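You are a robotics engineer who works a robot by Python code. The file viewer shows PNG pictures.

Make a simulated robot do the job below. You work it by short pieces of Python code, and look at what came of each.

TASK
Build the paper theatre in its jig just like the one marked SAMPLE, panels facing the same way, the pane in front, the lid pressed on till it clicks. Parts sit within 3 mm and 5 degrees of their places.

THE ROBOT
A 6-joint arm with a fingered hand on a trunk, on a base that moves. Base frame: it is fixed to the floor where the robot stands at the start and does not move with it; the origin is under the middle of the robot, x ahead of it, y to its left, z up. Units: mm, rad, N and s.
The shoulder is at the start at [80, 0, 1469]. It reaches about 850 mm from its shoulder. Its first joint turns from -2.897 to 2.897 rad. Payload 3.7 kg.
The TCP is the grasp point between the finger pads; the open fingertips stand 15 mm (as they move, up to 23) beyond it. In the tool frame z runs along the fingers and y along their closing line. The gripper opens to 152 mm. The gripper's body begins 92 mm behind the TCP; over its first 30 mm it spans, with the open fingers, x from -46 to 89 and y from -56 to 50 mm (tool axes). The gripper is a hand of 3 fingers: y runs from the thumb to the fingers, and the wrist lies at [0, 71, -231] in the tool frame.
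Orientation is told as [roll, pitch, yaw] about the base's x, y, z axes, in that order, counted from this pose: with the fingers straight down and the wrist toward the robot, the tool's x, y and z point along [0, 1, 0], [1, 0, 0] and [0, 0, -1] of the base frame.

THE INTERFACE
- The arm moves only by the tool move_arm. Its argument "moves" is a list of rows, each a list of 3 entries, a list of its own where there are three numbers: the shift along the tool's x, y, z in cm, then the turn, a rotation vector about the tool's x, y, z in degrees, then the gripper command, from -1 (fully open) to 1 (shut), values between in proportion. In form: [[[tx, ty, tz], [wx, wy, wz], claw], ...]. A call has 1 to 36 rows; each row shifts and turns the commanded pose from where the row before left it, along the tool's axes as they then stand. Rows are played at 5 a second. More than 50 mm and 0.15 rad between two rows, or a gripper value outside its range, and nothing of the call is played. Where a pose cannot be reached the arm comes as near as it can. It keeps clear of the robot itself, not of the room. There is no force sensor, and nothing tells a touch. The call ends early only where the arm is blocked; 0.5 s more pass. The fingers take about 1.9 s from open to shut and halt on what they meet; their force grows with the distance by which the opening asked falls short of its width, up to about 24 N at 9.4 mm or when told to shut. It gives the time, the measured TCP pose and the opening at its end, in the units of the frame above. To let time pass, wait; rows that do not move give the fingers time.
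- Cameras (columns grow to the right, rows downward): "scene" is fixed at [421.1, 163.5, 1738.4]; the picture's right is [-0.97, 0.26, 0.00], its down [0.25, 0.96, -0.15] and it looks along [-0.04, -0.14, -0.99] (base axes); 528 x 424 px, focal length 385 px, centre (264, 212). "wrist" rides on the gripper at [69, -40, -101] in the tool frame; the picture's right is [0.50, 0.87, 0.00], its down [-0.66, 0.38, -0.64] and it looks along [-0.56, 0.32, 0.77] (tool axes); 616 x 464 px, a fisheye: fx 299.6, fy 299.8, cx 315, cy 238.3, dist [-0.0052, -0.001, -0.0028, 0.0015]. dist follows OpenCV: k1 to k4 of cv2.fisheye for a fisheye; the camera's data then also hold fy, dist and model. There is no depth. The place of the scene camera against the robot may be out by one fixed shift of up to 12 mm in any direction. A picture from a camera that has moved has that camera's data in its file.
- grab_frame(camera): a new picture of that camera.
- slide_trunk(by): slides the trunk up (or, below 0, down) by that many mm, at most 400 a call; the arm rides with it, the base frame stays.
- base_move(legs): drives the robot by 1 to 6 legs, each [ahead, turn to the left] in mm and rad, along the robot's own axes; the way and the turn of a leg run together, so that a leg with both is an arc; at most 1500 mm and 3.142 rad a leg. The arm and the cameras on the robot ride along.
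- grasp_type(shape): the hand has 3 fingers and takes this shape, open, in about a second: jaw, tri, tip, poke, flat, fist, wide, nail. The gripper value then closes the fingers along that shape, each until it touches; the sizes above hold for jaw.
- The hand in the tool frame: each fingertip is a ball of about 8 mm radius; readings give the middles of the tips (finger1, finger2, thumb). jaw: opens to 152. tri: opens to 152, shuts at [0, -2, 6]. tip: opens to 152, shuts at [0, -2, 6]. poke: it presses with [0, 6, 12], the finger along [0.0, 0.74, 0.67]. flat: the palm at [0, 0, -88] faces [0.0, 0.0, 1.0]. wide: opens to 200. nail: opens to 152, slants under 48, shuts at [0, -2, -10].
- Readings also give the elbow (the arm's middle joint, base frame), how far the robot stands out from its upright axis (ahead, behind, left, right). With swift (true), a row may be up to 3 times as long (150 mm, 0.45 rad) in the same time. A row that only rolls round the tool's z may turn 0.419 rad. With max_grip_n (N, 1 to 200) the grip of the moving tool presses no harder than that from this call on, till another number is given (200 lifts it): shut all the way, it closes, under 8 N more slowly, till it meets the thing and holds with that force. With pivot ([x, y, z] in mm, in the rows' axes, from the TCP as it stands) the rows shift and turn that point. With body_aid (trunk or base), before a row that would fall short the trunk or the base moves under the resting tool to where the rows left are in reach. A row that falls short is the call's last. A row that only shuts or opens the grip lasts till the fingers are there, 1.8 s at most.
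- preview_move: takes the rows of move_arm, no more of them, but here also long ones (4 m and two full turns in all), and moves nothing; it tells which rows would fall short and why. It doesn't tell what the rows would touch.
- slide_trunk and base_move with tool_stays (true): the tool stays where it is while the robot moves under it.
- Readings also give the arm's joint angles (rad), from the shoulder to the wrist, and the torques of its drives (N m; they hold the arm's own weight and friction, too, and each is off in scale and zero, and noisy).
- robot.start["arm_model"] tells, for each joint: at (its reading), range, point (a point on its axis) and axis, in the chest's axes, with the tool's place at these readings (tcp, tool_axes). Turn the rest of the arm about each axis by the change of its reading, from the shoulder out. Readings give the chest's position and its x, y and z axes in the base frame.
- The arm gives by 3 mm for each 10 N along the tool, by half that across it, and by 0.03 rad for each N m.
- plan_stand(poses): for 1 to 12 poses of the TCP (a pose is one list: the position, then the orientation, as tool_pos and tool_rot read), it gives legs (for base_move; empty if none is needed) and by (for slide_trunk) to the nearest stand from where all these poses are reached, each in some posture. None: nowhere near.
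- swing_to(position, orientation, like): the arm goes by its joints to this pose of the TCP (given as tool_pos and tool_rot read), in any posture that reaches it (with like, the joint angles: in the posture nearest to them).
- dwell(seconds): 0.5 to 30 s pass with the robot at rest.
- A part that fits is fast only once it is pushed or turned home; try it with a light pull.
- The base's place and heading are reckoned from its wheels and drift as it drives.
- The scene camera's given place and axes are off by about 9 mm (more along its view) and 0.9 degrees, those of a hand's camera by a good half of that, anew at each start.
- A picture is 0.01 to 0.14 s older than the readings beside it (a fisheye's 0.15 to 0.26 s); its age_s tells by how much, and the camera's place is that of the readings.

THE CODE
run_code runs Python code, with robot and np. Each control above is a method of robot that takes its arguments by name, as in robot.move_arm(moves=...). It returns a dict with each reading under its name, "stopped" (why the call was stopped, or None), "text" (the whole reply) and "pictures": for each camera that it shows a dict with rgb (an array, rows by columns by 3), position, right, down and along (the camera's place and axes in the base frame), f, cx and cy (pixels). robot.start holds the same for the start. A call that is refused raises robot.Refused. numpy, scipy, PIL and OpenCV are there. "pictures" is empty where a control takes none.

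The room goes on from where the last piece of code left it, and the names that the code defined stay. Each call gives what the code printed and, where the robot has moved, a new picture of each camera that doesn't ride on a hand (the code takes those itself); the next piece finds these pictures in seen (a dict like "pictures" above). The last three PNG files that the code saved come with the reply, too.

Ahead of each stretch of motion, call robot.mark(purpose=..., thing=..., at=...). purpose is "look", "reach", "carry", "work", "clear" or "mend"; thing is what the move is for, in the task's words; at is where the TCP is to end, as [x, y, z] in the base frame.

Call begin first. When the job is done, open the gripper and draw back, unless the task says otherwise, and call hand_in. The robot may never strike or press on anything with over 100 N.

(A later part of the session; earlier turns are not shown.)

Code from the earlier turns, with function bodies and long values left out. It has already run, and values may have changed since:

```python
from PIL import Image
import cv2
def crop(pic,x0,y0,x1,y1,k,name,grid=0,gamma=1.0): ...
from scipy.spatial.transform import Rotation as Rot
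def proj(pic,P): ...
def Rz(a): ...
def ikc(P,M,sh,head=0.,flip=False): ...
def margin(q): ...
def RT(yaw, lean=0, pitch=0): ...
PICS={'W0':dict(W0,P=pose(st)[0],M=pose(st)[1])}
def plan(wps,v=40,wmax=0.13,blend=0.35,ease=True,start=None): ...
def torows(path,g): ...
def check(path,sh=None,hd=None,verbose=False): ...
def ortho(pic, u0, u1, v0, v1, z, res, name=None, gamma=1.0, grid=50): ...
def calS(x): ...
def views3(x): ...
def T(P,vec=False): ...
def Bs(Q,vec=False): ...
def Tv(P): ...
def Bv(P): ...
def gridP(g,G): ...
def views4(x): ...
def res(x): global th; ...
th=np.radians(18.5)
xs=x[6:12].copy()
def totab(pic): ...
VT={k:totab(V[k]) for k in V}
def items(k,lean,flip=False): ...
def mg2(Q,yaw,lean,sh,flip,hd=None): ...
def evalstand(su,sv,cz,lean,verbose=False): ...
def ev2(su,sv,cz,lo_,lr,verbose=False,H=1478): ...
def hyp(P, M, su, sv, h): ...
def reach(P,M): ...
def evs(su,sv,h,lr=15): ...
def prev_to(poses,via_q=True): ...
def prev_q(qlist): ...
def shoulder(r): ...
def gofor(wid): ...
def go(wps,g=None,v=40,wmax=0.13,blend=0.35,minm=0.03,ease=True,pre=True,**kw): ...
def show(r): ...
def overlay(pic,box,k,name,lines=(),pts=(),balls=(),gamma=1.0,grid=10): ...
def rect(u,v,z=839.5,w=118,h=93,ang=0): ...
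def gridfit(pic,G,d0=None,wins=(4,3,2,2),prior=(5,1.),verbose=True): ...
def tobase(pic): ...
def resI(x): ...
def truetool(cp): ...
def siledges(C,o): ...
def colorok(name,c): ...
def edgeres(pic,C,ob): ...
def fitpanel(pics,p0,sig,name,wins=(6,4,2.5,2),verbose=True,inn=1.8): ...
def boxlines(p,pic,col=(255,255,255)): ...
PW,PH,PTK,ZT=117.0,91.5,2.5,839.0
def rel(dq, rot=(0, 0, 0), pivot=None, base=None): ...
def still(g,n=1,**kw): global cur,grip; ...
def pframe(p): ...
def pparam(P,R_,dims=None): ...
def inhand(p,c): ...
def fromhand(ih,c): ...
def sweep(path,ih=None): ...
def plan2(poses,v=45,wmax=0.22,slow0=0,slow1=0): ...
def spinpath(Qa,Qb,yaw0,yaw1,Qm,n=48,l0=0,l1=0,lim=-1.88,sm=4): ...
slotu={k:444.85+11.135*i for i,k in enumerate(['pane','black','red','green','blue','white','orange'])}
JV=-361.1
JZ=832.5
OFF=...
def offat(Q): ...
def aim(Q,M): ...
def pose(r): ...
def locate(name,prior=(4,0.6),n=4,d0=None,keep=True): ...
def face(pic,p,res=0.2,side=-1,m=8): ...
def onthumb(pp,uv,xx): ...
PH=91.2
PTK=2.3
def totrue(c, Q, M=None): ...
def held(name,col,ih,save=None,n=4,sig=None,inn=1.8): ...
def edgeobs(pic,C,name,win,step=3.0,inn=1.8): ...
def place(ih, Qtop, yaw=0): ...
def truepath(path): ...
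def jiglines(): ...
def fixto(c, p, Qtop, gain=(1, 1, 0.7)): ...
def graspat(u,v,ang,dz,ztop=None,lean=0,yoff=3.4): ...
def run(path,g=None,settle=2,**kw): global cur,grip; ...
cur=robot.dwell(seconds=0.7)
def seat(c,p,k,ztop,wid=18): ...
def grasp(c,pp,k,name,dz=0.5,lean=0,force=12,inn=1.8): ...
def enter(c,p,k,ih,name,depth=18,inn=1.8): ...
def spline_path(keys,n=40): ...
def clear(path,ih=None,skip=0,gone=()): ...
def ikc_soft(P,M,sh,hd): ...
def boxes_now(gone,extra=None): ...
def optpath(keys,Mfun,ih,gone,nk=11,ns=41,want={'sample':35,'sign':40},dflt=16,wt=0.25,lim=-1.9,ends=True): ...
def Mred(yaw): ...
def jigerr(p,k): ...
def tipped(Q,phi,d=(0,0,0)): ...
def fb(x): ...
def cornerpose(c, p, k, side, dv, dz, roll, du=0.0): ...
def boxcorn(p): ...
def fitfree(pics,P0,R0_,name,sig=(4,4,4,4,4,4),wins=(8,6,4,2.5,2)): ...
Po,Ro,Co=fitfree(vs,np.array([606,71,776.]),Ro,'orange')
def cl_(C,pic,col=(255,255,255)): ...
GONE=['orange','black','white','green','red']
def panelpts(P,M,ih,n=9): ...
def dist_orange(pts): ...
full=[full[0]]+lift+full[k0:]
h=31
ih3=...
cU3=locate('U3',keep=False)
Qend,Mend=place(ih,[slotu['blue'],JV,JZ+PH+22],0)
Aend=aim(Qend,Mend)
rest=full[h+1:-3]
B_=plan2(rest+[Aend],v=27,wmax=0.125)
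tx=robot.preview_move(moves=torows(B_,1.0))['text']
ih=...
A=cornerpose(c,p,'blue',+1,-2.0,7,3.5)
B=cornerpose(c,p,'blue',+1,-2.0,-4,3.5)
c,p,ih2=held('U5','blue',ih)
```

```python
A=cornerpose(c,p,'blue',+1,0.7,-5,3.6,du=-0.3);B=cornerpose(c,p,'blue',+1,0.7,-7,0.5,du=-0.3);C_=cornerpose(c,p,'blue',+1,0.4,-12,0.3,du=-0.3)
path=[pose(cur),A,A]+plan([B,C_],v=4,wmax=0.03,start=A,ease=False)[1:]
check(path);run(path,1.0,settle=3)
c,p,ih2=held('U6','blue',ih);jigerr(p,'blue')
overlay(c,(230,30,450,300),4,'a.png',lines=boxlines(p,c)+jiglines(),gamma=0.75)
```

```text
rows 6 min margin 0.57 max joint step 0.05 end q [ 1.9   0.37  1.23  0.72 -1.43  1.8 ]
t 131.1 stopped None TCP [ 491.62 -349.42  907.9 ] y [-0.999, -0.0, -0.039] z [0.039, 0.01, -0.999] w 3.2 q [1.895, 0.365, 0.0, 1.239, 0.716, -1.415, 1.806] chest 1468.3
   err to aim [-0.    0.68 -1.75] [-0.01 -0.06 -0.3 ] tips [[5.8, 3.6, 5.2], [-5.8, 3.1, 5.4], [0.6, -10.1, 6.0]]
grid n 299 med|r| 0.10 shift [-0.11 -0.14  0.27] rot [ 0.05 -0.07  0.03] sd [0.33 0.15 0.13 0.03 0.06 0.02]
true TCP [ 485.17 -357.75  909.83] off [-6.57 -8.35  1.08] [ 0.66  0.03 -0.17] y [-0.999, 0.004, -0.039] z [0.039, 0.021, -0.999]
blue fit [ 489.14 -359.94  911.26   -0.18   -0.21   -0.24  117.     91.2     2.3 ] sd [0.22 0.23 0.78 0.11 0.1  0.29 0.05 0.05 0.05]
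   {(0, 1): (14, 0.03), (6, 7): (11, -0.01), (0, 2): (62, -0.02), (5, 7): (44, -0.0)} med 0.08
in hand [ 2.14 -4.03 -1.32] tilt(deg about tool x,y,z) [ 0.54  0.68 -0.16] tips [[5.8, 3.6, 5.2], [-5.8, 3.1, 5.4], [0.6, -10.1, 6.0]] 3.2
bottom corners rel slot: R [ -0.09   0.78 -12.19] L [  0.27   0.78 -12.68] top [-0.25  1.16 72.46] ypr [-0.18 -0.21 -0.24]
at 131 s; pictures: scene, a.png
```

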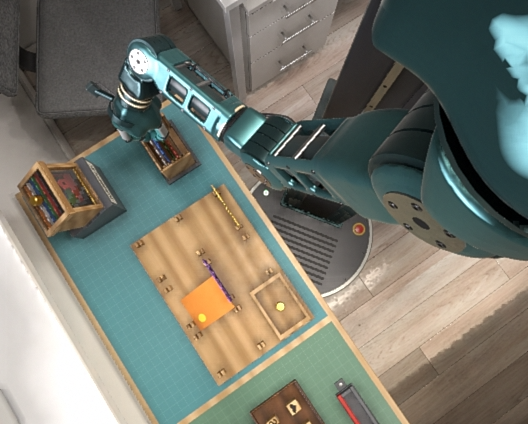

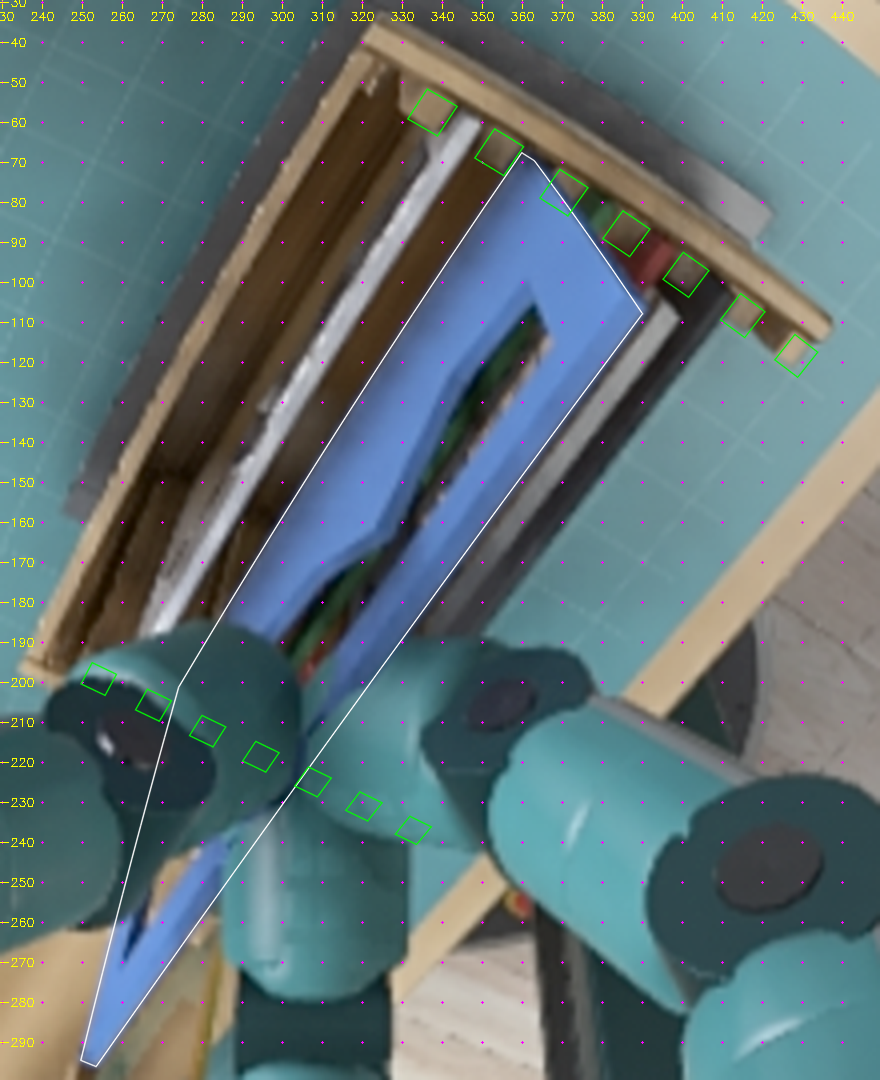

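```python
seat(c,p,'blue',858.0,12)
still(gofor(12),2)
c=locate('U7')
p,obs=fitpanel([c],np.r_[slotu['blue'],JV,838.4,0,0,0,PW,PH,PTK],[2,2,6,1,1,1,.05,.05,.05],'blue');jigerr(p,'blue')
overlay(c,(200,20,470,300),4,'a.png',lines=boxlines(p,c)+jiglines(),gamma=0.75)
```

```text
rows 5 min margin 0.50 max joint step 0.08 end q [ 1.9   0.42  0.95  0.76 -1.24  1.64]
t 132.5 stopped None TCP [ 492.  -350.5  854.3] y [-0.999, 0.002, -0.039] z [0.039, 0.011, -0.999] w 3.2 q [1.897, 0.419, 0.0, 0.946, 0.756, -1.239, 1.642] chest 1468.3
   err to aim [ 0.    0.06 -1.19] [ 0.1   0.02 -0.04] tips [[5.8, 3.6, 5.2], [-5.8, 3.1, 5.4], [0.6, -10.1, 6.0]]
t 134.0 stopped None TCP [ 492.12 -350.44  854.3 ] y [-0.999, -0.0, -0.039] z [0.039, 0.01, -0.999] w 10.5 q [1.895, 0.417, 0.0, 0.948, 0.756, -1.237, 1.641] chest 1468.3
   tips [[11.4, 6.9, 5.1], [-11.7, 6.9, 6.1], [-0.6, -13.6, 5.8]]
t 134.5 stopped None TCP [ 492.12 -350.44  854.3 ] y [-0.999, -0.0, -0.039] z [0.039, 0.01, -0.999] w 12.9 q [1.895, 0.417, 0.0, 0.948, 0.756, -1.237, 1.641] chest 1468.3
   tips [[11.4, 6.9, 5.1], [-11.7, 6.9, 6.1], [0.6, -15.6, 6.1]]
grid n 244 med|r| 0.08 shift [-0.42 -0.06 -0.59] rot [-0.02  0.08  0.06] sd [0.24 0.11 0.1  0.03 0.06 0.02]
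true TCP [ 485.55 -359.47  856.18] off [-7.5  -8.11 -0.32] [ 0.55  0.13 -0.15] y [-0.999, 0.004, -0.04] z [0.04, 0.019, -0.999]
blue fit [ 489.69 -360.93  837.73    0.13    0.42    0.03  117.     91.2     2.3 ] sd [0.44 0.4  1.77 0.24 0.87 0.93 0.05 0.05 0.05]
   {(0, 1): (2, 0.04), (6, 7): (8, -0.05), (0, 2): (61, -0.02)} med 0.12
bottom corners rel slot: R [ -0.23   0.22 -86.  ] L [ -0.5    0.21 -85.94] top [ 0.3   0.17 -1.07] ypr [0.13 0.42 0.03]
at 135 s; pictures: scene, a.png
```

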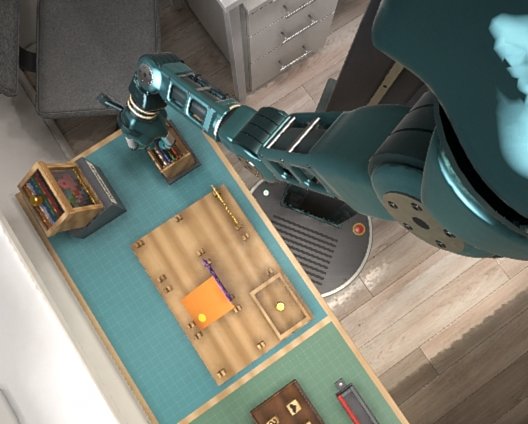

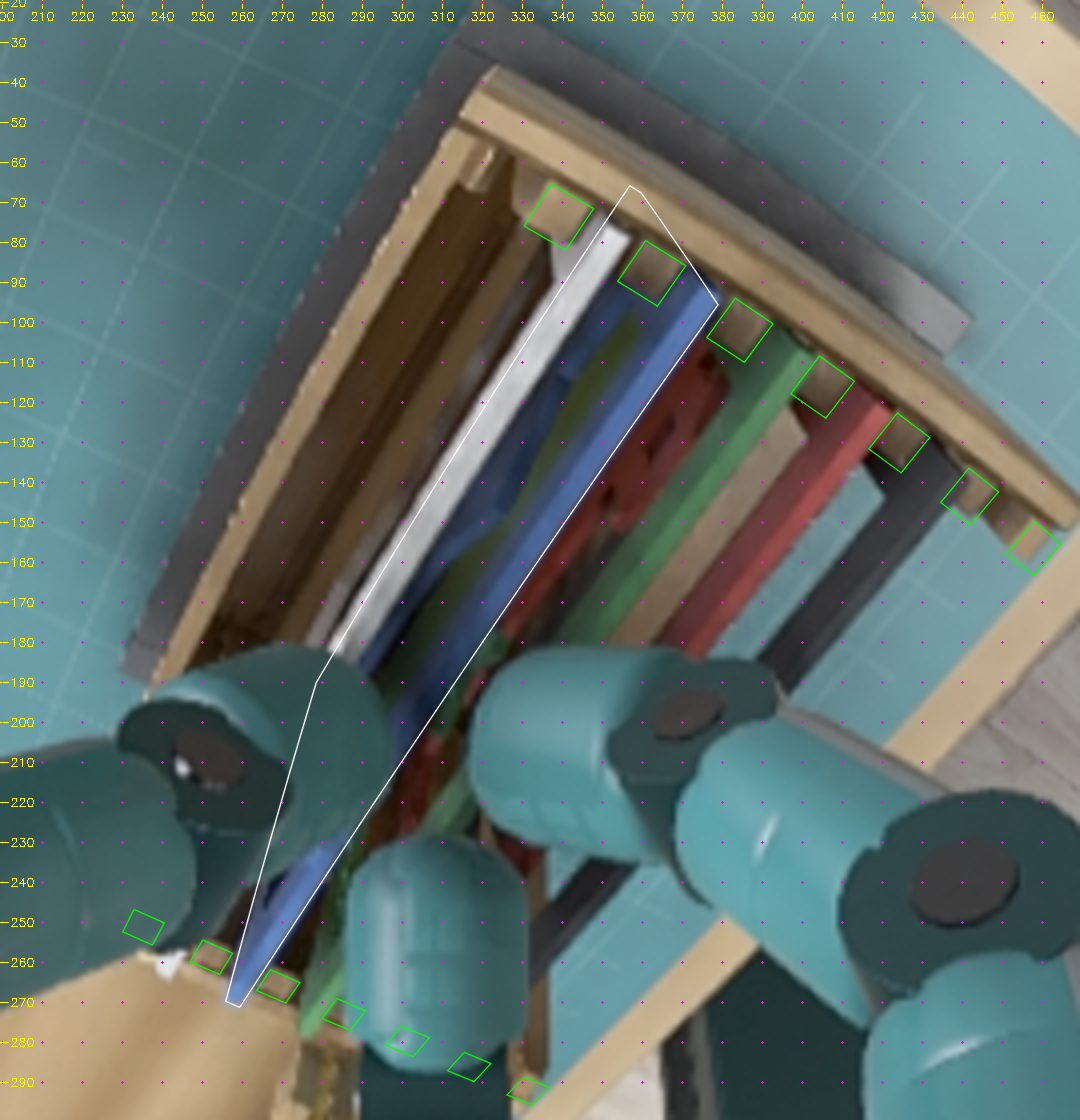

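```python
GONE.append('blue');nOFF=len(OFF)
print(robot.start['arm_model'])
print(list(VT.keys()));print(list(PICS.keys()))
print(cur['trunk travel left (down, up)'])
```

```text
{'at': [-0.02321, 0.12846, 0.0, 1.16274, 0.01676, -1.98915, 0.02513], 'range': [[-2.86234, 2.86234], [-1.15192, 2.16421], [0.0, 0.0], [0.03491, 2.56563], [-2.86234, 2.86234], [-2.00713, 0.95993], [-3.00197, 3.00197]], 'point': [[80.0, 0.0, 98.3], [80.0, 0.0, 0.1], [93.1, 0.3, -101.5], [158.5, 1.8, -333.9], [229.3, 3.5, -390.7], [400.3, 7.5, -439.8], [355.3, 7.5, -493.5]], 'axis': [[0.0, 0.0, -1.0], [0.0233, -0.9997, 0.0], [0.0, 0.0, 0.0], [0.0233, -0.9997, 0.0], [0.9609, 0.0224, -0.2758], [0.0187, -0.9997, -0.0162], [-0.6426, 0.0004, -0.7662]], 'slides': [False, False, False, False, False, False, False], 'tcp': [329.6, 7.5, -670.4], 'tool_axes': [[0.0006, 1.0, 0.0001], [1.0, -0.0006, 0.0002], [0.0002, 0.0001, -1.0]]}
['W0', 'L1', 'L2', 'S0', 'O1', 'O2', 'O3', 'B1', 'B2', 'B3', 'B4', 'B5', 'B6', 'B7', 'B8', 'B9', 'B10', 'W1', 'W1b', 'W2', 'W3', 'W4', 'W5', 'W6', 'G1', 'G2', 'G3', 'G4', 'G5', 'G6', 'R1', 'R2', 'R3', 'R4', 'R5', 'R6', 'R8', 'R9', 'R10', 'R11', 'R12', 'R13', 'U1', 'U2', 'U3', 'U4', 'U5', 'U6', 'U7']
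['W0', 'L1', 'L2', 'L3', 'O1', 'O2', 'O3', 'B1', 'B2', 'B3', 'B4', 'B5', 'B6', 'B7', 'B8', 'B9', 'B10', 'W1', 'W1b', 'W2', 'W3', 'W4', 'W5', 'W6', 'G1', 'G2', 'G3', 'G4', 'G5', 'G6', 'R1', 'R2', 'R3', 'R4', 'R5', 'R6', 'R8', 'R9', 'R10', 'R11', 'R12', 'R13', 'U1', 'U2', 'U3', 'U4', 'U5', 'U6', 'U7']
[-829.0, 11.0]
at 135 s; pictures: none, as the robot has not moved
```

```python
def onplane(pic,O,e1,e2,r1,r2,res):
    A,B=np.meshgrid(np.arange(r1[0],r1[1],res*np.sign(r1[1]-r1[0])),np.arange(r2[0],r2[1],res*np.sign(r2[1]-r2[0])))
    Pw=Bs(np.array(O)+A.reshape(-1,1)*np.array(e1)+B.reshape(-1,1)*np.array(e2))
    uv=proj(pic,Pw).reshape(*A.shape,2).astype(np.float32)
    o=np.clip(cv2.remap(pic['rgb'].astype(np.float32),uv[...,0],uv[...,1],cv2.INTER_CUBIC),0,255).astype(np.uint8)
    o=(255*(o/255.)**0.8).astype(np.uint8)
    for a in range(int(np.ceil(min(r1)/20)*20),int(max(r1)),20):
        x=int(abs(a-r1[0])/res);cv2.putText(o,str(a),(x-10,10),0,0.35,(255,255,0),1)
        for b in range(int(np.ceil(min(r2)/20)*20),int(max(r2)),20):
            y=int(abs(b-r2[0])/res);cv2.circle(o,(x,y),1,(0,255,0),-1);cv2.putText(o,str(b),(0,y+3),0,0.35,(255,255,0),1)
    return o
for k in VT: print(k,np.round(VT[k]['position']),end='; ')
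ims=[onplane(tobase(VT[k]),[552,0,0],[0,1,0],[0,0,1],(100,-90),(860,740),0.33) for k in ['W0','L1','L2','O1','U3','O3']]
Image.fromarray(np.vstack([np.hstack(ims[i:i+2]) for i in (0,2,4)])).save('a.png')
```

```text
W0 [301. -20. 900.]; L1 [ 402. -365.  997.]; L2 [ 310.  -27. 1019.]; S0 [ 449.   25. 1739.]; O1 [706.  56. 999.]; O2 [703.  59. 936.]; O3 [ 545. -440. 1043.]; B1 [ 584. -215.  972.]; B2 [ 590. -210.  940.]; B3 [ 589. -210.  952.]; B4 [ 589. -210.  952.]; B5 [ 587. -210.  974.]; B6 [ 485. -430. 1036.]; B7 [ 485. -429. 1027.]; B8 [ 486. -429.  999.]; B9 [ 485. -428.  945.]; B10 [ 485. -428.  945.]; W1 [ 535. -179.  965.]; W1b [ 535. -174.  961.]; W2 [ 535. -175.  942.]; W3 [ 535. -175.  941.]; W4 [ 533. -430. 1038.]; W5 [ 529. -428. 1011.]; W6 [ 530. -427.  954.]; G1 [470. -75. 964.]; G2 [471. -77. 938.]; G3 [472. -77. 969.]; G4 [ 509. -427. 1034.]; G5 [ 508. -431. 1006.]; G6 [ 510. -430.  951.]; R1 [705. -95. 949.]; R2 [704. -99. 923.]; R3 [705. -98. 968.]; R4 [ 434. -267. 1013.]; R5 [ 436. -267. 1006.]; R6 [ 435. -266.  986.]; R8 [ 436. -253.  988.]; R9 [ 436. -289. 1030.]; R10 [ 436. -287. 1018.]; R11 [ 436. -276. 1005.]; R12 [ 437. -277.  951.]; R13 [ 437. -277.  951.]; U1 [586.  55. 968.]; U2 [587.  62. 938.]; U3 [681.  95. 967.]; U4 [ 521. -433. 1046.]; U5 [ 519. -421. 1027.]; U6 [ 518. -430. 1011.]; U7 [ 519. -432.  957.];
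at 135 s; pictures: a.png
```

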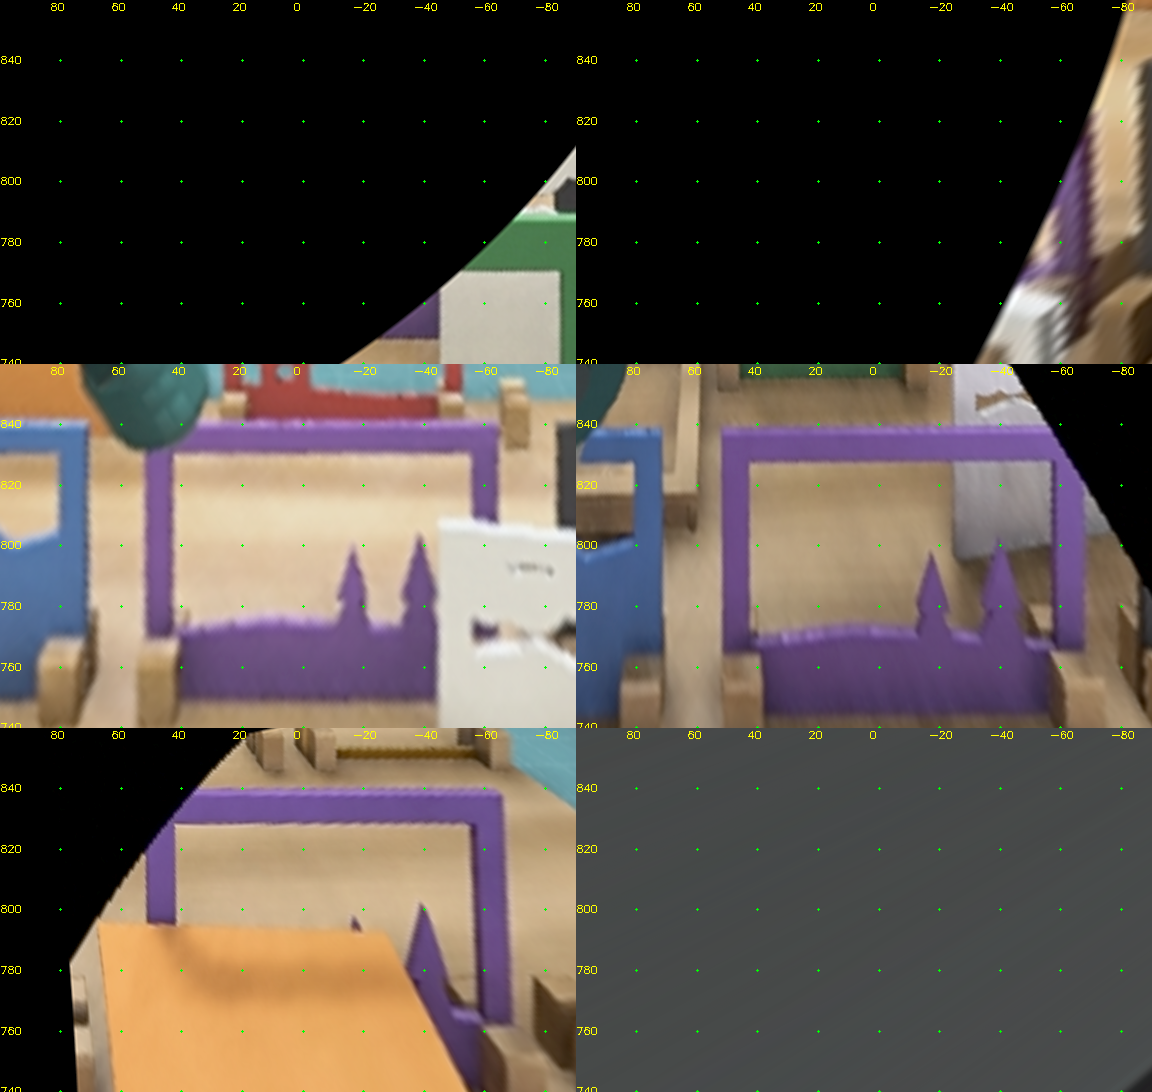

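```python
vs=[tobase(VT[k]) for k in ['U3','U2','R1','R2','R3','G1','G3']]
for sel in ([0],[1],[0,1],[0,1,2,3,4],[0,1,2,3,4,5,6]):
    try:
        Pq,Rq,Cq=fitfree([vs[i] for i in sel],Po,Ro,'orange');print(sel,Pq,T(Cq)[[0,1,2,3]].round(1).tolist())
    except Exception as e: print(sel,e)
def blk(u0,u1,v0,v1,z0_,z1):
    c_=np.array([[u,v,z] for z in(z0_,z1) for u,v in((u0,v0),(u1,v0),(u1,v1),(u0,v1))],float);c_=Bs(c_)
    return [(c_[[4,5,6,7,4]],(0,255,0))]
a=ortho(vs[0],520,700,-30,200,769,0.25,None,0.8,10)
b=ortho(tobase(VT['O1']),520,700,-30,200,769,0.25,None,0.8,10)
Image.fromarray(a).save('a.png');Image.fromarray(b).save('b.png')
Sc=seen['scene'];cS=dict(calS(xs),rgb=Sc['rgb'])
Image.fromarray(ortho(cS,400,720,-60,330,769,0.35,None,0.9,20)).save('c.png')
```

```text
n [182] med [0.17] sd [0.32 0.1  0.43 0.29 0.45 0.2 ]
[0] [607.14  69.29 773.96] [[660.5, 70.6, 750.0], [662.1, -20.6, 748.6], [554.8, 68.0, 800.0], [556.4, -23.2, 798.6]]
n [71] med [0.05] sd [1.18 0.22 3.89 1.75 3.87 0.73]
[1] [606.19  70.05 773.96] [[659.7, 71.0, 750.2], [661.0, -20.2, 749.5], [553.7, 69.1, 799.8], [555.0, -22.1, 799.0]]
n [182, 69] med [0.33, 0.76] sd [0.18 0.09 0.51 0.35 0.26 0.17]
[0, 1] [606.43  69.63 774.64] [[660.4, 71.4, 752.1], [662.7, -19.7, 750.5], [553.4, 67.8, 799.3], [555.8, -23.3, 797.7]]
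n [182, 71, 97, 67, 40] med [0.6, 0.39, 0.17, 0.15, 0.42] sd [0.11 0.06 0.14 0.13 0.19 0.11]
[0, 1, 2, 3, 4] [606.49  70.02 773.55] [[659.9, 71.3, 749.7], [662.3, -19.9, 750.2], [554.1, 68.8, 799.5], [556.5, -22.4, 800.0]]
n [184, 71, 95, 69, 41, 62, 62] med [0.53, 0.4, 0.25, 0.17, 0.46, 0.19, 0.42] sd [0.1  0.05 0.11 0.11 0.1  0.09]
[0, 1, 2, 3, 4, 5, 6] [606.6   70.02 773.69] [[660.0, 71.3, 749.9], [662.4, -19.9, 750.3], [554.1, 68.8, 799.6], [556.5, -22.4, 800.0]]
at 135 s; pictures: a.png, b.png, c.png
```

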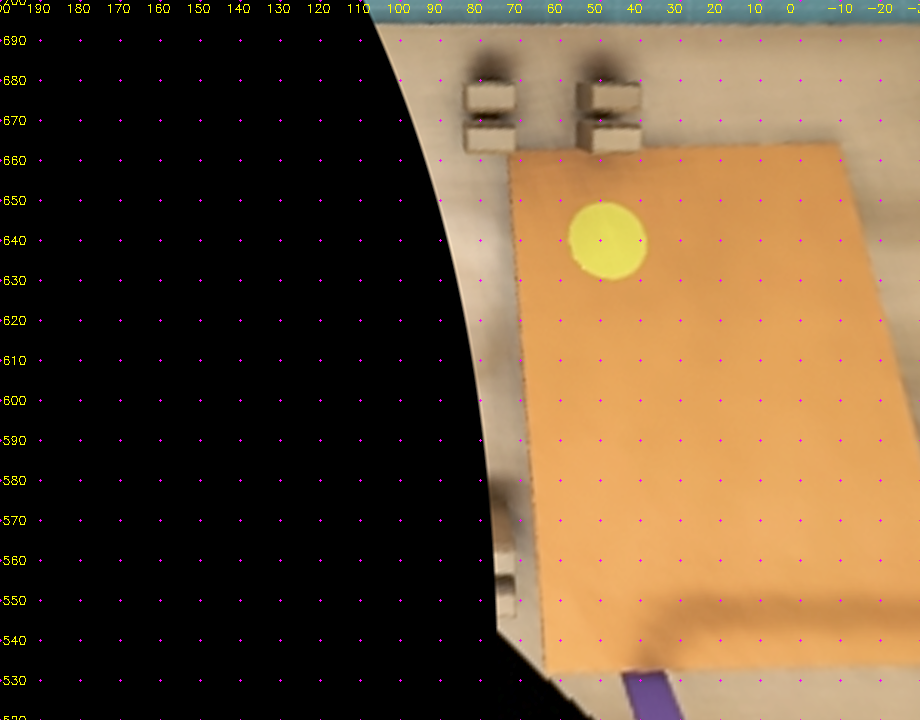

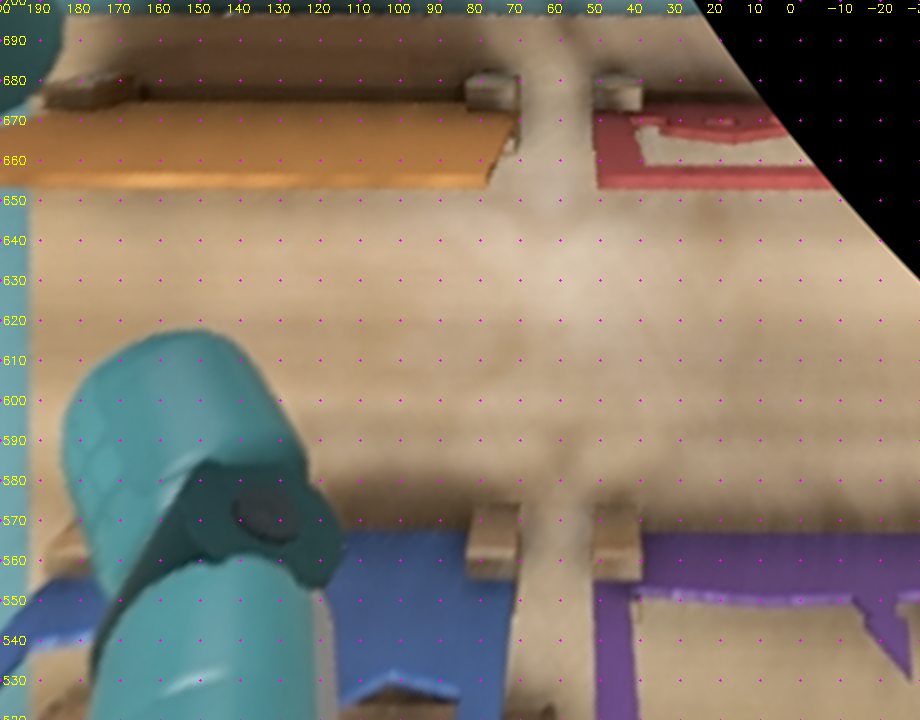

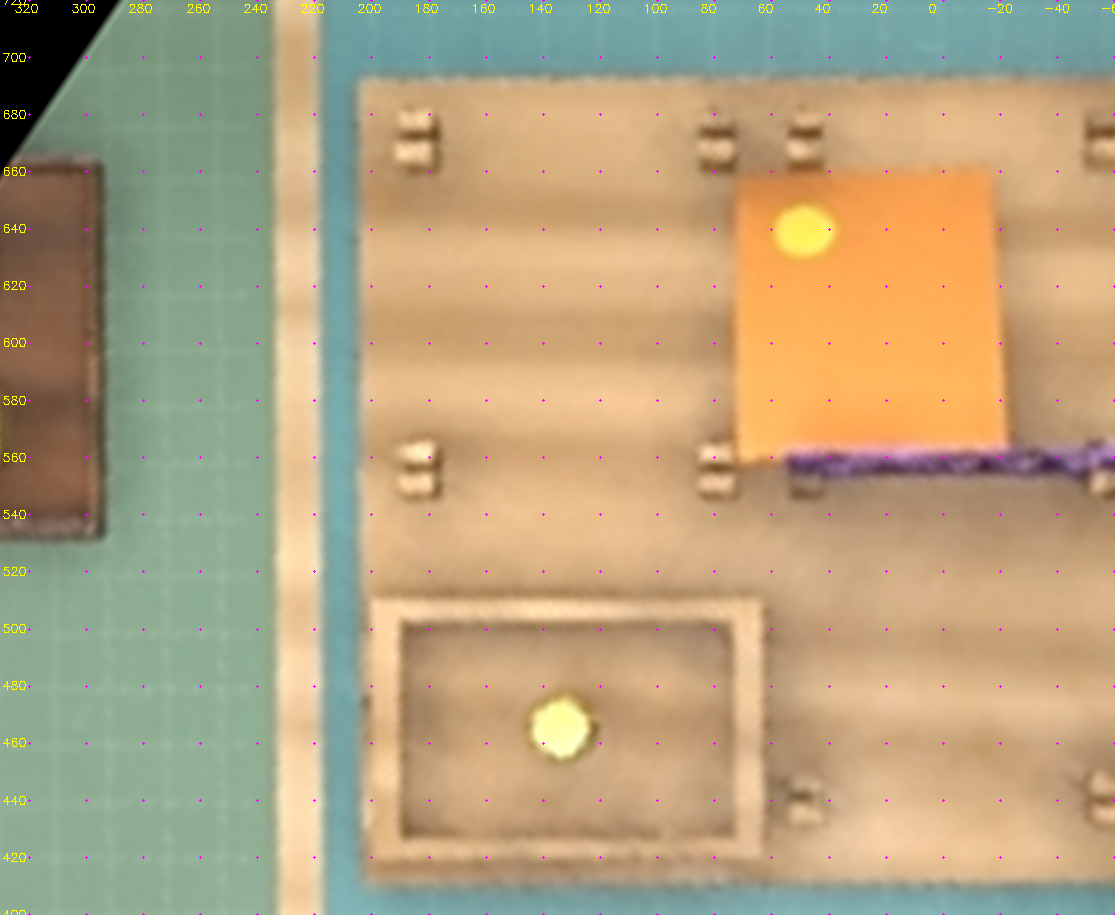

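```python
Po,Ro,Co=Pq,Rq,Cq
print(Po,Ro.round(3).tolist())
# plate axes: nO (front face, up), sO (down-slope), tO (toward its top edge)
nO=-Ro[:,0];sO=-Ro[:,1];tO=Ro[:,2]
def handsph(wid):
    rt=8+wid/2+0.5;k=(rt-8)/17.
    ch=np.array([[rt,6,8.5],[22+14*k,-19.5,10.5],[44+13*k,-47,11.5],[38,-88,13]])
    S=[];nm=[]
    for az,n_ in((-90,'thumb'),(30,'f1'),(150,'f2')):
        e=np.array([np.cos(np.radians(az)),np.sin(np.radians(az))])
        for i in range(3):
            for t in (0,0.33,0.66):
                x=ch[i]*(1-t)+ch[i+1]*t;S.append([*(e*x[0]),x[1],x[2]]);nm.append(n_+str(i)+('' if t else 'j'))
    for z_ in(-98,-115,-132):
        for a in np.radians(np.arange(0,360,20)): S.append([40*np.cos(a),41*np.sin(a),z_,10]);nm.append('palm')
    for P_ in([72,-42,-106,16],[79,-46,-116,16],[86,-50,-126,16],[55,-32,-120,14]): S.append(P_);nm.append('cam')
    for P_ in([0,0,-160,45],[0,35,-195,45],[0,71,-231,55]): S.append(P_);nm.append('wrist')
    return np.array(S,float),nm
OB={'board':([408,-208,600],[696,205,747.5]),'table':([361,-600,600],[880,900,743]),'h1':([546,70,700],[562,83,770]),'h2':([546,176,700],[562,190,770]),'h3':([662,38,700],[680,83,770]),'h4':([662,176,700],[680,190,770]),'h5':([546,37,700],[562,51,770]),'h6':([662,-84,700],[680,-52,770]),'h7':([546,-84,700],[562,-52,770]),'lid':([412,58,700],[510,202,770]),'knob':([450,120,700],[474,143,788]),'purL':([549,41,700],[555,53,839]),'purT':([548,-66,828],[555,53,839]),'purR':([549,-66,700],[555,-55,839]),'purB':([550,-66,700],[555,53,775]),'purTree':([550,-46,700],[555,-13,800]),'tray':([525,290,700],[665,480,775]),'sign':([685,310,700],[900,700,1000]),'pane':([434,-202,700],[440,-82,840])}
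def sphclear(Q,Mt,S,nm,obs=None,top=4):
    pts=Q+S[:,:3]@Mt.T;out=[]
    for k,(a,b) in (obs or OB).items():
        e=np.maximum(np.array(a)-pts,pts-np.array(b));d=np.linalg.norm(np.maximum(e,0),axis=1)+np.minimum(e.max(1),0)-S[:,3]
        i=d.argmin();out.append((round(float(d[i]),1),k,nm[i]))
    return sorted(out)[:top]
def opose(s,diag,al,var=1,depth=11,up=0.0):
    # table-frame tool pose: pinch centre 'depth' inside the top edge, s from the panel's upper (left) end
    z=-tO*np.cos(np.radians(diag))+sO*np.sin(np.radians(diag));y=nO*(1 if var==1 else -1);x=np.cross(y,z)
    z2=z*np.cos(np.radians(al))-nO*np.sin(np.radians(al));y2=np.cross(z2,x);Mt=np.stack([x,y2,z2],1)
    C=Po+sO*(s-PW/2)-tO*depth+nO*up
    return C-Mt@[0,-3.0,6],Mt
for var in(1,2):
  for al in(10,15,20,25,30):
    best=[]
    for s in range(14,50,3):
      for dg in range(-10,45,5):
        Q,Mt=opose(s,dg,al,var);r=min(sphclear(Q,Mt,*handsph(w_))[0] for w_ in(3,22));best.append((r[0],s,dg))
    b=max(best);Q,Mt=opose(b[1],b[2],al,var);print(var,al,b,'elev %.0f'%np.degrees(np.arcsin(-Mt[2,2])),sphclear(Q,Mt,*handsph(22)))
```

```text
[606.6   70.02 773.69] [[-0.424, -0.905, -0.026], [-0.015, -0.022, 1.0], [-0.906, 0.424, -0.005]]
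1 10 (-3.1, 47, 35) elev 23 [(-3.1, 'h1', 'thumb1'), (-1.9, 'board', 'thumb2j'), (0.4, 'h2', 'cam'), (1.4, 'table', 'cam')]
1 15 (0.3, 47, 30) elev 26 [(0.3, 'h1', 'thumb1j'), (1.8, 'board', 'thumb2j'), (6.3, 'table', 'thumb2j'), (7.6, 'purL', 'f21')]
1 20 (4.0, 44, 20) elev 26 [(4.0, 'h1', 'thumb1j'), (4.3, 'board', 'thumb2j'), (7.1, 'table', 'cam'), (12.9, 'purL', 'f21')]
1 25 (7.8, 47, 20) elev 31 [(7.8, 'h1', 'thumb1j'), (8.8, 'board', 'thumb2j'), (13.3, 'table', 'thumb2j'), (13.8, 'purL', 'f21')]
1 30 (10.4, 47, 15) elev 33 [(10.4, 'h4', 'cam'), (10.5, 'board', 'thumb0j'), (12.1, 'h1', 'thumb1j'), (15.0, 'table', 'thumb0j')]
2 10 (-0.6, 47, 35) elev 23 [(-0.6, 'board', 'f22j'), (0.9, 'purL', 'f10'), (1.8, 'purB', 'f10'), (2.3, 'h5', 'f10')]
2 15 (2.4, 44, 30) elev 26 [(2.4, 'purL', 'f10'), (2.9, 'board', 'f22j'), (3.5, 'h5', 'f10'), (3.9, 'h1', 'f10')]
2 20 (4.3, 44, 25) elev 28 [(4.3, 'h1', 'f10'), (5.0, 'h5', 'f10j'), (5.1, 'board', 'f22j'), (5.7, 'purL', 'f10')]
2 25 (5.6, 47, 30) elev 35 [(5.6, 'purL', 'f10'), (5.8, 'h1', 'f10'), (6.6, 'h5', 'f10'), (7.0, 'board', 'f20j')]
2 30 (6.7, 47, 25) elev 37 [(6.7, 'h1', 'f10'), (7.2, 'board', 'f20j'), (7.5, 'h5', 'f10j'), (9.0, 'purL', 'f10')]
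at 135 s; pictures: none, as the robot has not moved
```

```python
def drawhand(c,wid,name):
    Pt,Mt=truetool(c);S,nm=handsph(wid)
    balls=[(Pt+Mt@s[:3],s[3],(255,255,0) if n_.endswith('j') else (255,0,255)) for s,n_ in zip(S,nm) if n_[0] in 'tf' and not(n_[-2:]=='2' )][:27]
    overlay(c,(40,140,560,464),2,name,balls=balls,gamma=0.7,grid=50)
drawhand(tobase(VT['U7']),12.9,'a.png');drawhand(tobase(VT['U1']),33,'b.png')
crop(seen['scene'],80,40,220,190,7,'c.png',10,0.7)
```

```text
at 135 s; pictures: a.png, b.png, c.png
```

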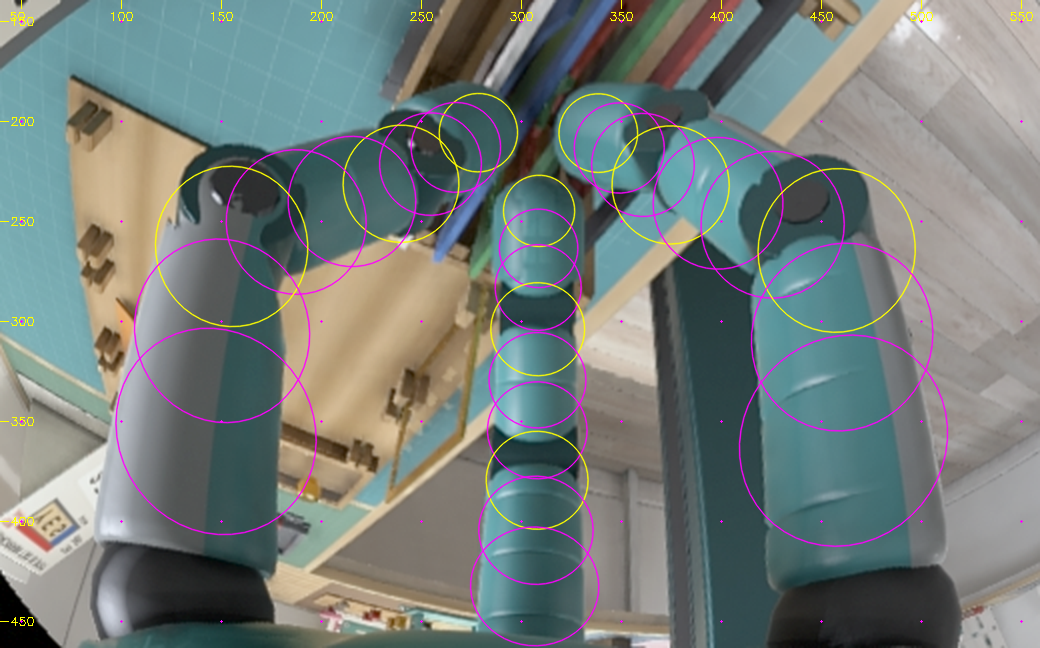

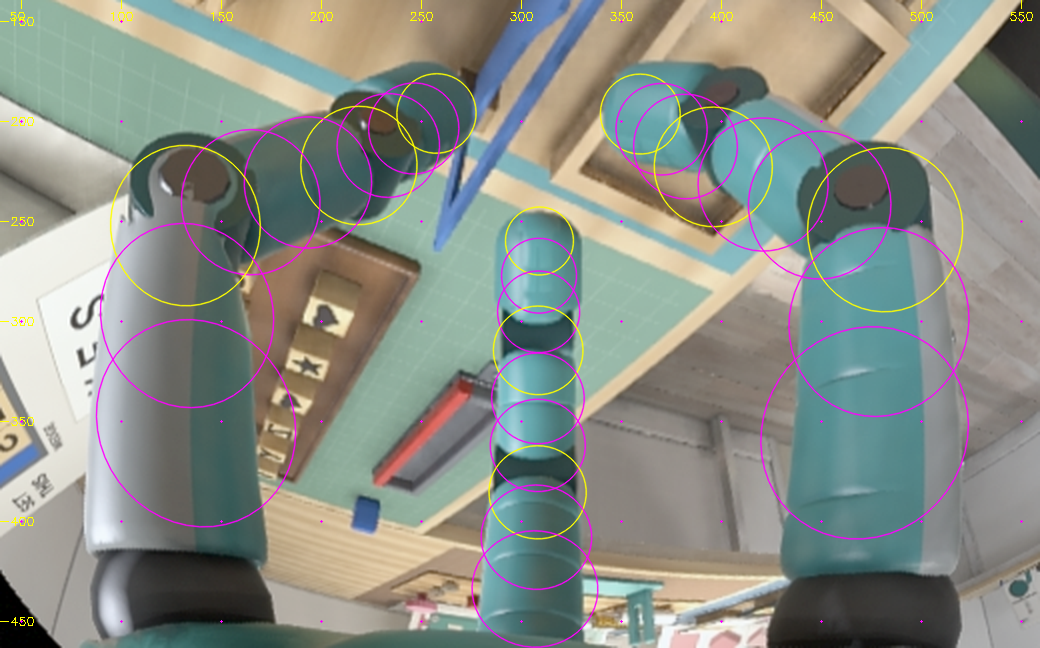

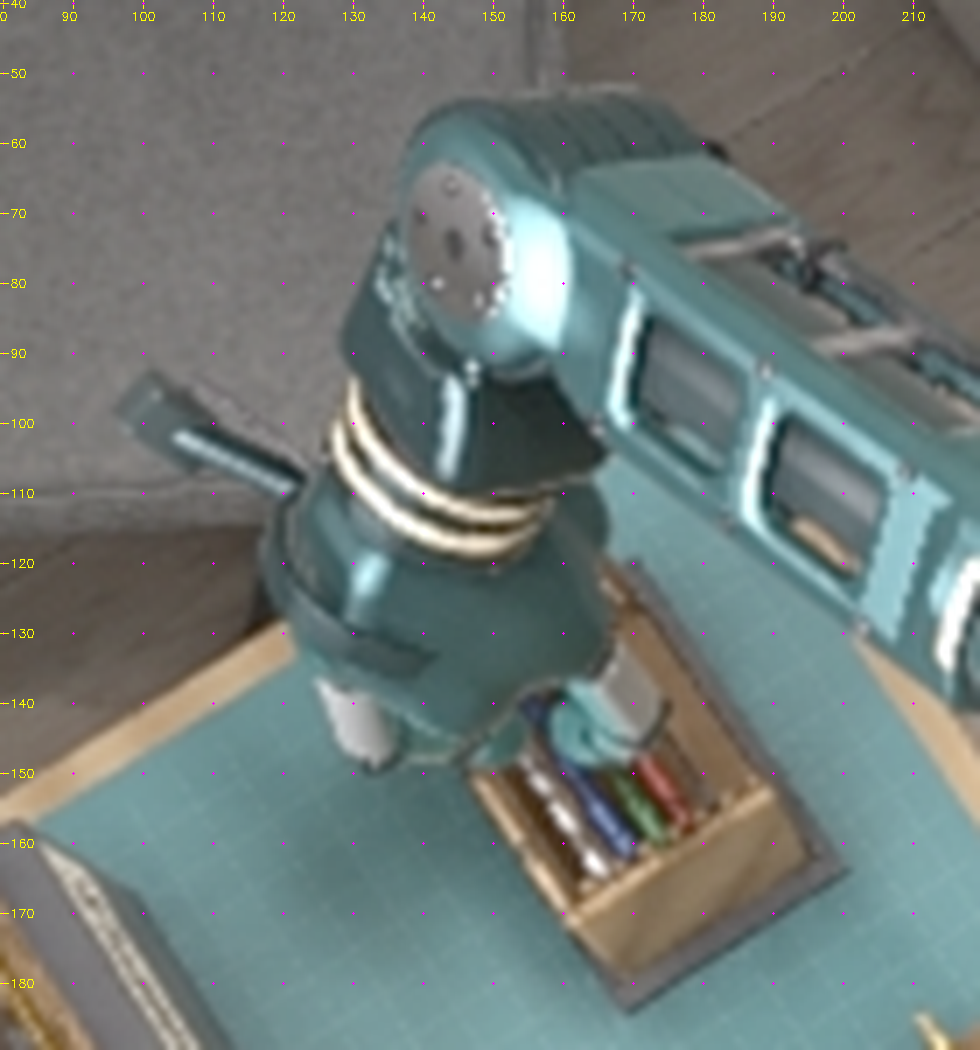

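```python
def tab2base(Q,Mt): return Bs(Q),Rz(th)@Mt
def platedist(Q,Mt,S,nm,P_=None,R_=None):
    P_=Po if P_ is None else P_;R_=Ro if R_ is None else R_
    l=(Q+S[:,:3]@Mt.T-P_)@R_;e=np.abs(l-[0,0,-PH/2])-[PTK/2,PW/2,PH/2];d=np.linalg.norm(np.maximum(e,0),axis=1)+np.minimum(e.max(1),0)-S[:,3]
    return {g:round(float(min(x for x,n_ in zip(d,nm) if n_.startswith(g))),1) for g in('thumb','f1','f2')}
for al in(22,25,28):
  for s,dg in((44,15),(47,18),(50,20),(52,22),(55,20),(58,20)):
    Q,Mt=opose(s,dg,al,1,depth=13);print(al,s,dg,sphclear(Q,Mt,*handsph(27)),platedist(Q,Mt,*handsph(27)),platedist(Q,Mt,*handsph(5)))
Q,Mt=opose(48,18,26,1,depth=13);print(Q,Mt.round(2).tolist())
shb,hd=shoulder(cur)
for dz in(0,-30,-50,-70,-100):
    sh_=shb+[0,0,dz];q=ikc(*aim(Q,Rz(th)@Mt),sh_,hd)
    print(dz,q,round(margin(q),2),[ikc(*aim([slotu['orange']-4,JV+12,z_],RT(180,18)),sh_,hd) for z_ in(945,855)])
```

```text
22 44 15 [(2.7, 'board', 'thumb2j'), (5.6, 'table', 'cam'), (5.9, 'h1', 'thumb1j'), (13.0, 'purL', 'f21')] {'thumb': 7.9, 'f1': 3.3, 'f2': 3.3} {'thumb': -2.2, 'f1': -1.8, 'f2': -1.8}
22 47 18 [(2.9, 'board', 'thumb2j'), (6.7, 'h1', 'thumb1j'), (7.4, 'table', 'thumb2j'), (13.3, 'purL', 'f21')] {'thumb': 7.9, 'f1': 3.3, 'f2': 3.3} {'thumb': -2.2, 'f1': -1.8, 'f2': -1.8}
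22 50 20 [(2.6, 'board', 'thumb2j'), (7.1, 'table', 'thumb2j'), (8.1, 'h1', 'thumb1j'), (13.5, 'purL', 'f21')] {'thumb': 7.8, 'f1': 3.3, 'f2': 3.3} {'thumb': -2.2, 'f1': -1.8, 'f2': -1.8}
22 52 22 [(2.7, 'board', 'thumb2j'), (7.2, 'table', 'thumb2j'), (8.7, 'h1', 'thumb1j'), (13.3, 'purL', 'f21')] {'thumb': 7.8, 'f1': 3.3, 'f2': 3.3} {'thumb': -2.2, 'f1': -1.8, 'f2': -1.8}
22 55 20 [(0.4, 'board', 'thumb2j'), (4.9, 'table', 'thumb2j'), (12.5, 'h1', 'thumb1j'), (16.8, 'purL', 'f21')] {'thumb': 7.8, 'f1': 3.3, 'f2': 3.3} {'thumb': -2.2, 'f1': -1.8, 'f2': -1.8}
22 58 20 [(-0.8, 'board', 'thumb2j'), (3.7, 'table', 'thumb2j'), (15.0, 'h1', 'thumb1'), (16.3, 'h4', 'cam')] {'thumb': 7.8, 'f1': 3.3, 'f2': 3.3} {'thumb': -2.2, 'f1': -1.8, 'f2': -1.8}
25 44 15 [(6.1, 'board', 'thumb2j'), (6.8, 'h1', 'thumb1j'), (10.6, 'table', 'thumb2j'), (12.6, 'purL', 'f21')] {'thumb': 7.2, 'f1': 3.0, 'f2': 3.0} {'thumb': -2.6, 'f1': -1.9, 'f2': -1.9}
25 47 18 [(6.3, 'board', 'thumb2j'), (7.5, 'h1', 'thumb1j'), (10.8, 'table', 'thumb2j'), (12.5, 'purL', 'f21')] {'thumb': 7.2, 'f1': 3.0, 'f2': 3.0} {'thumb': -2.6, 'f1': -1.9, 'f2': -1.9}
25 50 20 [(6.0, 'board', 'thumb2j'), (8.9, 'h1', 'thumb1j'), (10.5, 'table', 'thumb2j'), (13.1, 'purL', 'f21')] {'thumb': 7.1, 'f1': 3.0, 'f2': 3.0} {'thumb': -2.6, 'f1': -1.9, 'f2': -1.9}
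25 52 22 [(6.2, 'board', 'thumb0j'), (9.5, 'h1', 'thumb1j'), (10.7, 'table', 'thumb0j'), (13.2, 'purL', 'f22j')] {'thumb': 7.1, 'f1': 3.0, 'f2': 3.0} {'thumb': -2.6, 'f1': -1.9, 'f2': -1.9}
25 55 20 [(3.9, 'board', 'thumb2j'), (8.4, 'table', 'thumb2j'), (13.2, 'h1', 'thumb1j'), (16.4, 'h4', 'cam')] {'thumb': 7.1, 'f1': 3.0, 'f2': 3.0} {'thumb': -2.6, 'f1': -1.9, 'f2': -1.9}
25 58 20 [(2.6, 'board', 'thumb2j'), (7.1, 'table', 'thumb2j'), (13.6, 'h4', 'cam'), (15.8, 'h1', 'thumb1j')] {'thumb': 7.1, 'f1': 3.0, 'f2': 3.0} {'thumb': -2.6, 'f1': -1.9, 'f2': -1.9}
28 44 15 [(7.7, 'h1', 'thumb1j'), (9.6, 'board', 'thumb2j'), (12.2, 'purL', 'f21'), (12.2, 'purT', 'f21')] {'thumb': 6.5, 'f1': 2.7, 'f2': 2.7} {'thumb': -3.3, 'f1': -2.1, 'f2': -2.1}
28 47 18 [(8.4, 'h1', 'thumb1j'), (8.6, 'board', 'thumb0j'), (12.0, 'purL', 'f21'), (12.0, 'purT', 'f21')] {'thumb': 6.5, 'f1': 2.7, 'f2': 2.7} {'thumb': -3.3, 'f1': -2.1, 'f2': -2.1}
28 50 20 [(7.4, 'board', 'thumb0j'), (9.7, 'h1', 'thumb1j'), (11.9, 'table', 'thumb0j'), (12.8, 'purL', 'f21')] {'thumb': 6.4, 'f1': 2.7, 'f2': 2.7} {'thumb': -3.3, 'f1': -2.1, 'f2': -2.1}
28 52 22 [(6.7, 'board', 'thumb0j'), (10.2, 'h1', 'thumb1j'), (11.2, 'table', 'thumb0j'), (13.0, 'purL', 'f22j')] {'thumb': 6.4, 'f1': 2.7, 'f2': 2.7} {'thumb': -3.3, 'f1': -2.1, 'f2': -2.1}
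28 55 20 [(5.3, 'board', 'thumb0j'), (9.8, 'table', 'thumb0j'), (14.0, 'h1', 'thumb1j'), (14.7, 'h4', 'cam')] {'thumb': 6.4, 'f1': 2.7, 'f2': 2.7} {'thumb': -3.3, 'f1': -2.1, 'f2': -2.1}
28 58 20 [(4.0, 'board', 'thumb0j'), (8.5, 'table', 'thumb0j'), (11.7, 'h4', 'cam'), (16.6, 'h1', 'thumb1j')] {'thumb': 6.4, 'f1': 2.7, 'f2': 2.7} {'thumb': -3.3, 'f1': -2.1, 'f2': -2.1}
[598.45  60.72 783.55] [[0.85, 0.51, 0.09], [0.33, -0.4, -0.86], [-0.4, 0.76, -0.51]]
0 None -9 [array([ 1.75,  0.15,  1.65,  0.54, -1.26,  1.85]), array([ 1.75,  0.18,  1.28,  0.63, -0.97,  1.64])]
-30 None -9 [array([ 1.75,  0.17,  1.75,  0.52, -1.35,  1.91]), array([ 1.75,  0.16,  1.42,  0.59, -1.07,  1.72])]
-50 [ 0.08  0.39  0.65 -0.22 -1.5   1.74] 0.2 [array([ 1.75,  0.18,  1.8 ,  0.52, -1.42,  1.95]), array([ 1.75,  0.15,  1.5 ,  0.57, -1.13,  1.77])]
-70 [ 0.08  0.32  0.85 -0.22 -1.63  1.7 ] 0.38 [array([ 1.75,  0.2 ,  1.86,  0.51, -1.48,  1.98]), array([ 1.75,  0.15,  1.58,  0.55, -1.2 ,  1.81])]
-100 [ 0.08  0.26  1.07 -0.23 -1.79  1.67] 0.22 [array([ 1.75,  0.23,  1.93,  0.51, -1.57,  2.03]), array([ 1.75,  0.16,  1.68,  0.53, -1.29,  1.87])]
at 135 s; pictures: none, as the robot has not moved
```

```python
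OB.update(jig=([435,-427,700],[522,-295,839]),sample=([652,-440,700],[830,-287,975]))
def slerpM(A,B,t): return A@Rot.from_rotvec(Rot.from_matrix(A.T@B).as_rotvec()*t).as_matrix()
def pathclear(path,wid,skip=0,top=5,plate=True):
    S,nm=handsph(wid);res={}
    for A,B in zip(path[skip:-1],path[skip+1:]):
        for t in(0,0.5,1):
            P=A[0]+(B[0]-A[0])*t;M=slerpM(A[1],B[1],t);o,r=offat(T(P));Q=T(P)+o;Mt=Rz(-th)@Rot.from_rotvec(np.radians(Bv(r))).as_matrix()@M
            for d,k,n_ in sphclear(Q,Mt,S,nm,top=30):
                if d<res.get(k,(1e9,))[0]: res[k]=(d,n_)
            if plate:
                d=min(platedist(Q,Mt,S,nm).values())
                if d<res.get('orange',(1e9,))[0]: res['orange']=(d,'')
    print(sorted([(v_,k) for k,v_ in res.items()])[:top])
Qo,Mo=opose(47,18,27,1,depth=13,up=2.0);Mob=Rz(th)@Mo
H1=Qo+24*tO+[0,0,20];H0=H1+[0,0,70]
print(Qo,H1,H0)
Pn,Mn=pose(cur);E=aim(H0,Mob)
wps=[rel([0,2,26]),(Bs([512,-300,915]),slerpM(Mn,E[1],0.15)),(Bs([560,-140,925]),slerpM(Mn,E[1],0.55)),(Bs([592,10,905]),slerpM(Mn,E[1],0.88)),E]
pa=plan(wps,v=46,wmax=0.14);check(pa,verbose=True);pathclear(pa,27,skip=1)
gs=[gofor(13)]*2+[gofor(27)]*(len(pa)-3)
print(robot.preview_move(moves=torows(pa,gs))['text'])
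```

```text
[598.45  60.64 785.83] [597.82  84.63 805.72] [597.82  84.63 875.72]
[ 493. -351.  856.] [ 1.9   0.42  0.95  0.76 -1.24  1.64] 0.5
[ 493. -349.  878.] [ 1.9   0.39  1.09  0.74 -1.32  1.72] 0.64
[ 500. -331.  895.] [ 1.83  0.33  1.26  0.66 -1.42  1.75] 0.59
[ 507. -312.  907.] [ 1.76  0.28  1.39  0.59 -1.5   1.75] 0.51
[ 514. -291.  915.] [ 1.69  0.24  1.49  0.52 -1.56  1.74] 0.44
[ 521. -269.  917.] [ 1.6   0.2   1.57  0.46 -1.6   1.72] 0.4
[ 528. -246.  918.] [ 1.51  0.15  1.63  0.39 -1.64  1.7 ] 0.37
[ 535. -223.  920.] [ 1.4   0.12  1.68  0.32 -1.67  1.68] 0.34
[ 542. -200.  921.] [ 1.3   0.09  1.72  0.25 -1.69  1.67] 0.31
[ 549. -177.  923.] [ 1.18  0.07  1.74  0.18 -1.72  1.66] 0.29
[ 555. -154.  923.] [ 1.06  0.05  1.75  0.11 -1.74  1.66] 0.27
[ 562. -129.  922.] [ 0.94  0.04  1.74  0.05 -1.76  1.66] 0.25
[ 568. -104.  920.] [ 0.81  0.04  1.71 -0.01 -1.78  1.66] 0.23
[573. -78. 917.] [ 0.69  0.04  1.67 -0.06 -1.8   1.67] 0.21
[579. -52. 913.] [ 0.56  0.06  1.61 -0.1  -1.81  1.68] 0.19
[584. -26. 910.] [ 0.44  0.08  1.54 -0.14 -1.83  1.68] 0.18
[590.   0. 906.] [ 0.33  0.12  1.45 -0.17 -1.84  1.68] 0.16
[595.  33. 896.] [ 0.21  0.17  1.31 -0.18 -1.83  1.69] 0.18
[599.  71. 882.] [ 0.09  0.26  1.1  -0.19 -1.78  1.72] 0.23
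[601.  90. 875.] [ 0.03  0.32  0.96 -0.19 -1.74  1.73] 0.27
rows 19 min margin 0.16 max joint step 0.21 end q [ 0.03  0.32  0.96 -0.19 -1.74  1.73]
[((24.3, 'f10j'), 'jig'), ((34.1, 'thumb0j'), 'purL'), ((34.1, 'thumb0j'), 'purT'), ((40.7, 'cam'), 'sample'), ((48.4, 'wrist'), 'sign')]
every row is in reach
fingertips at the last pose, as now bent (base frame): [[552.0, 276.0, 869.0], [535.0, 262.0, 879.0], [530.0, 274.0, 857.0]]
at 135 s; pictures: scene
```

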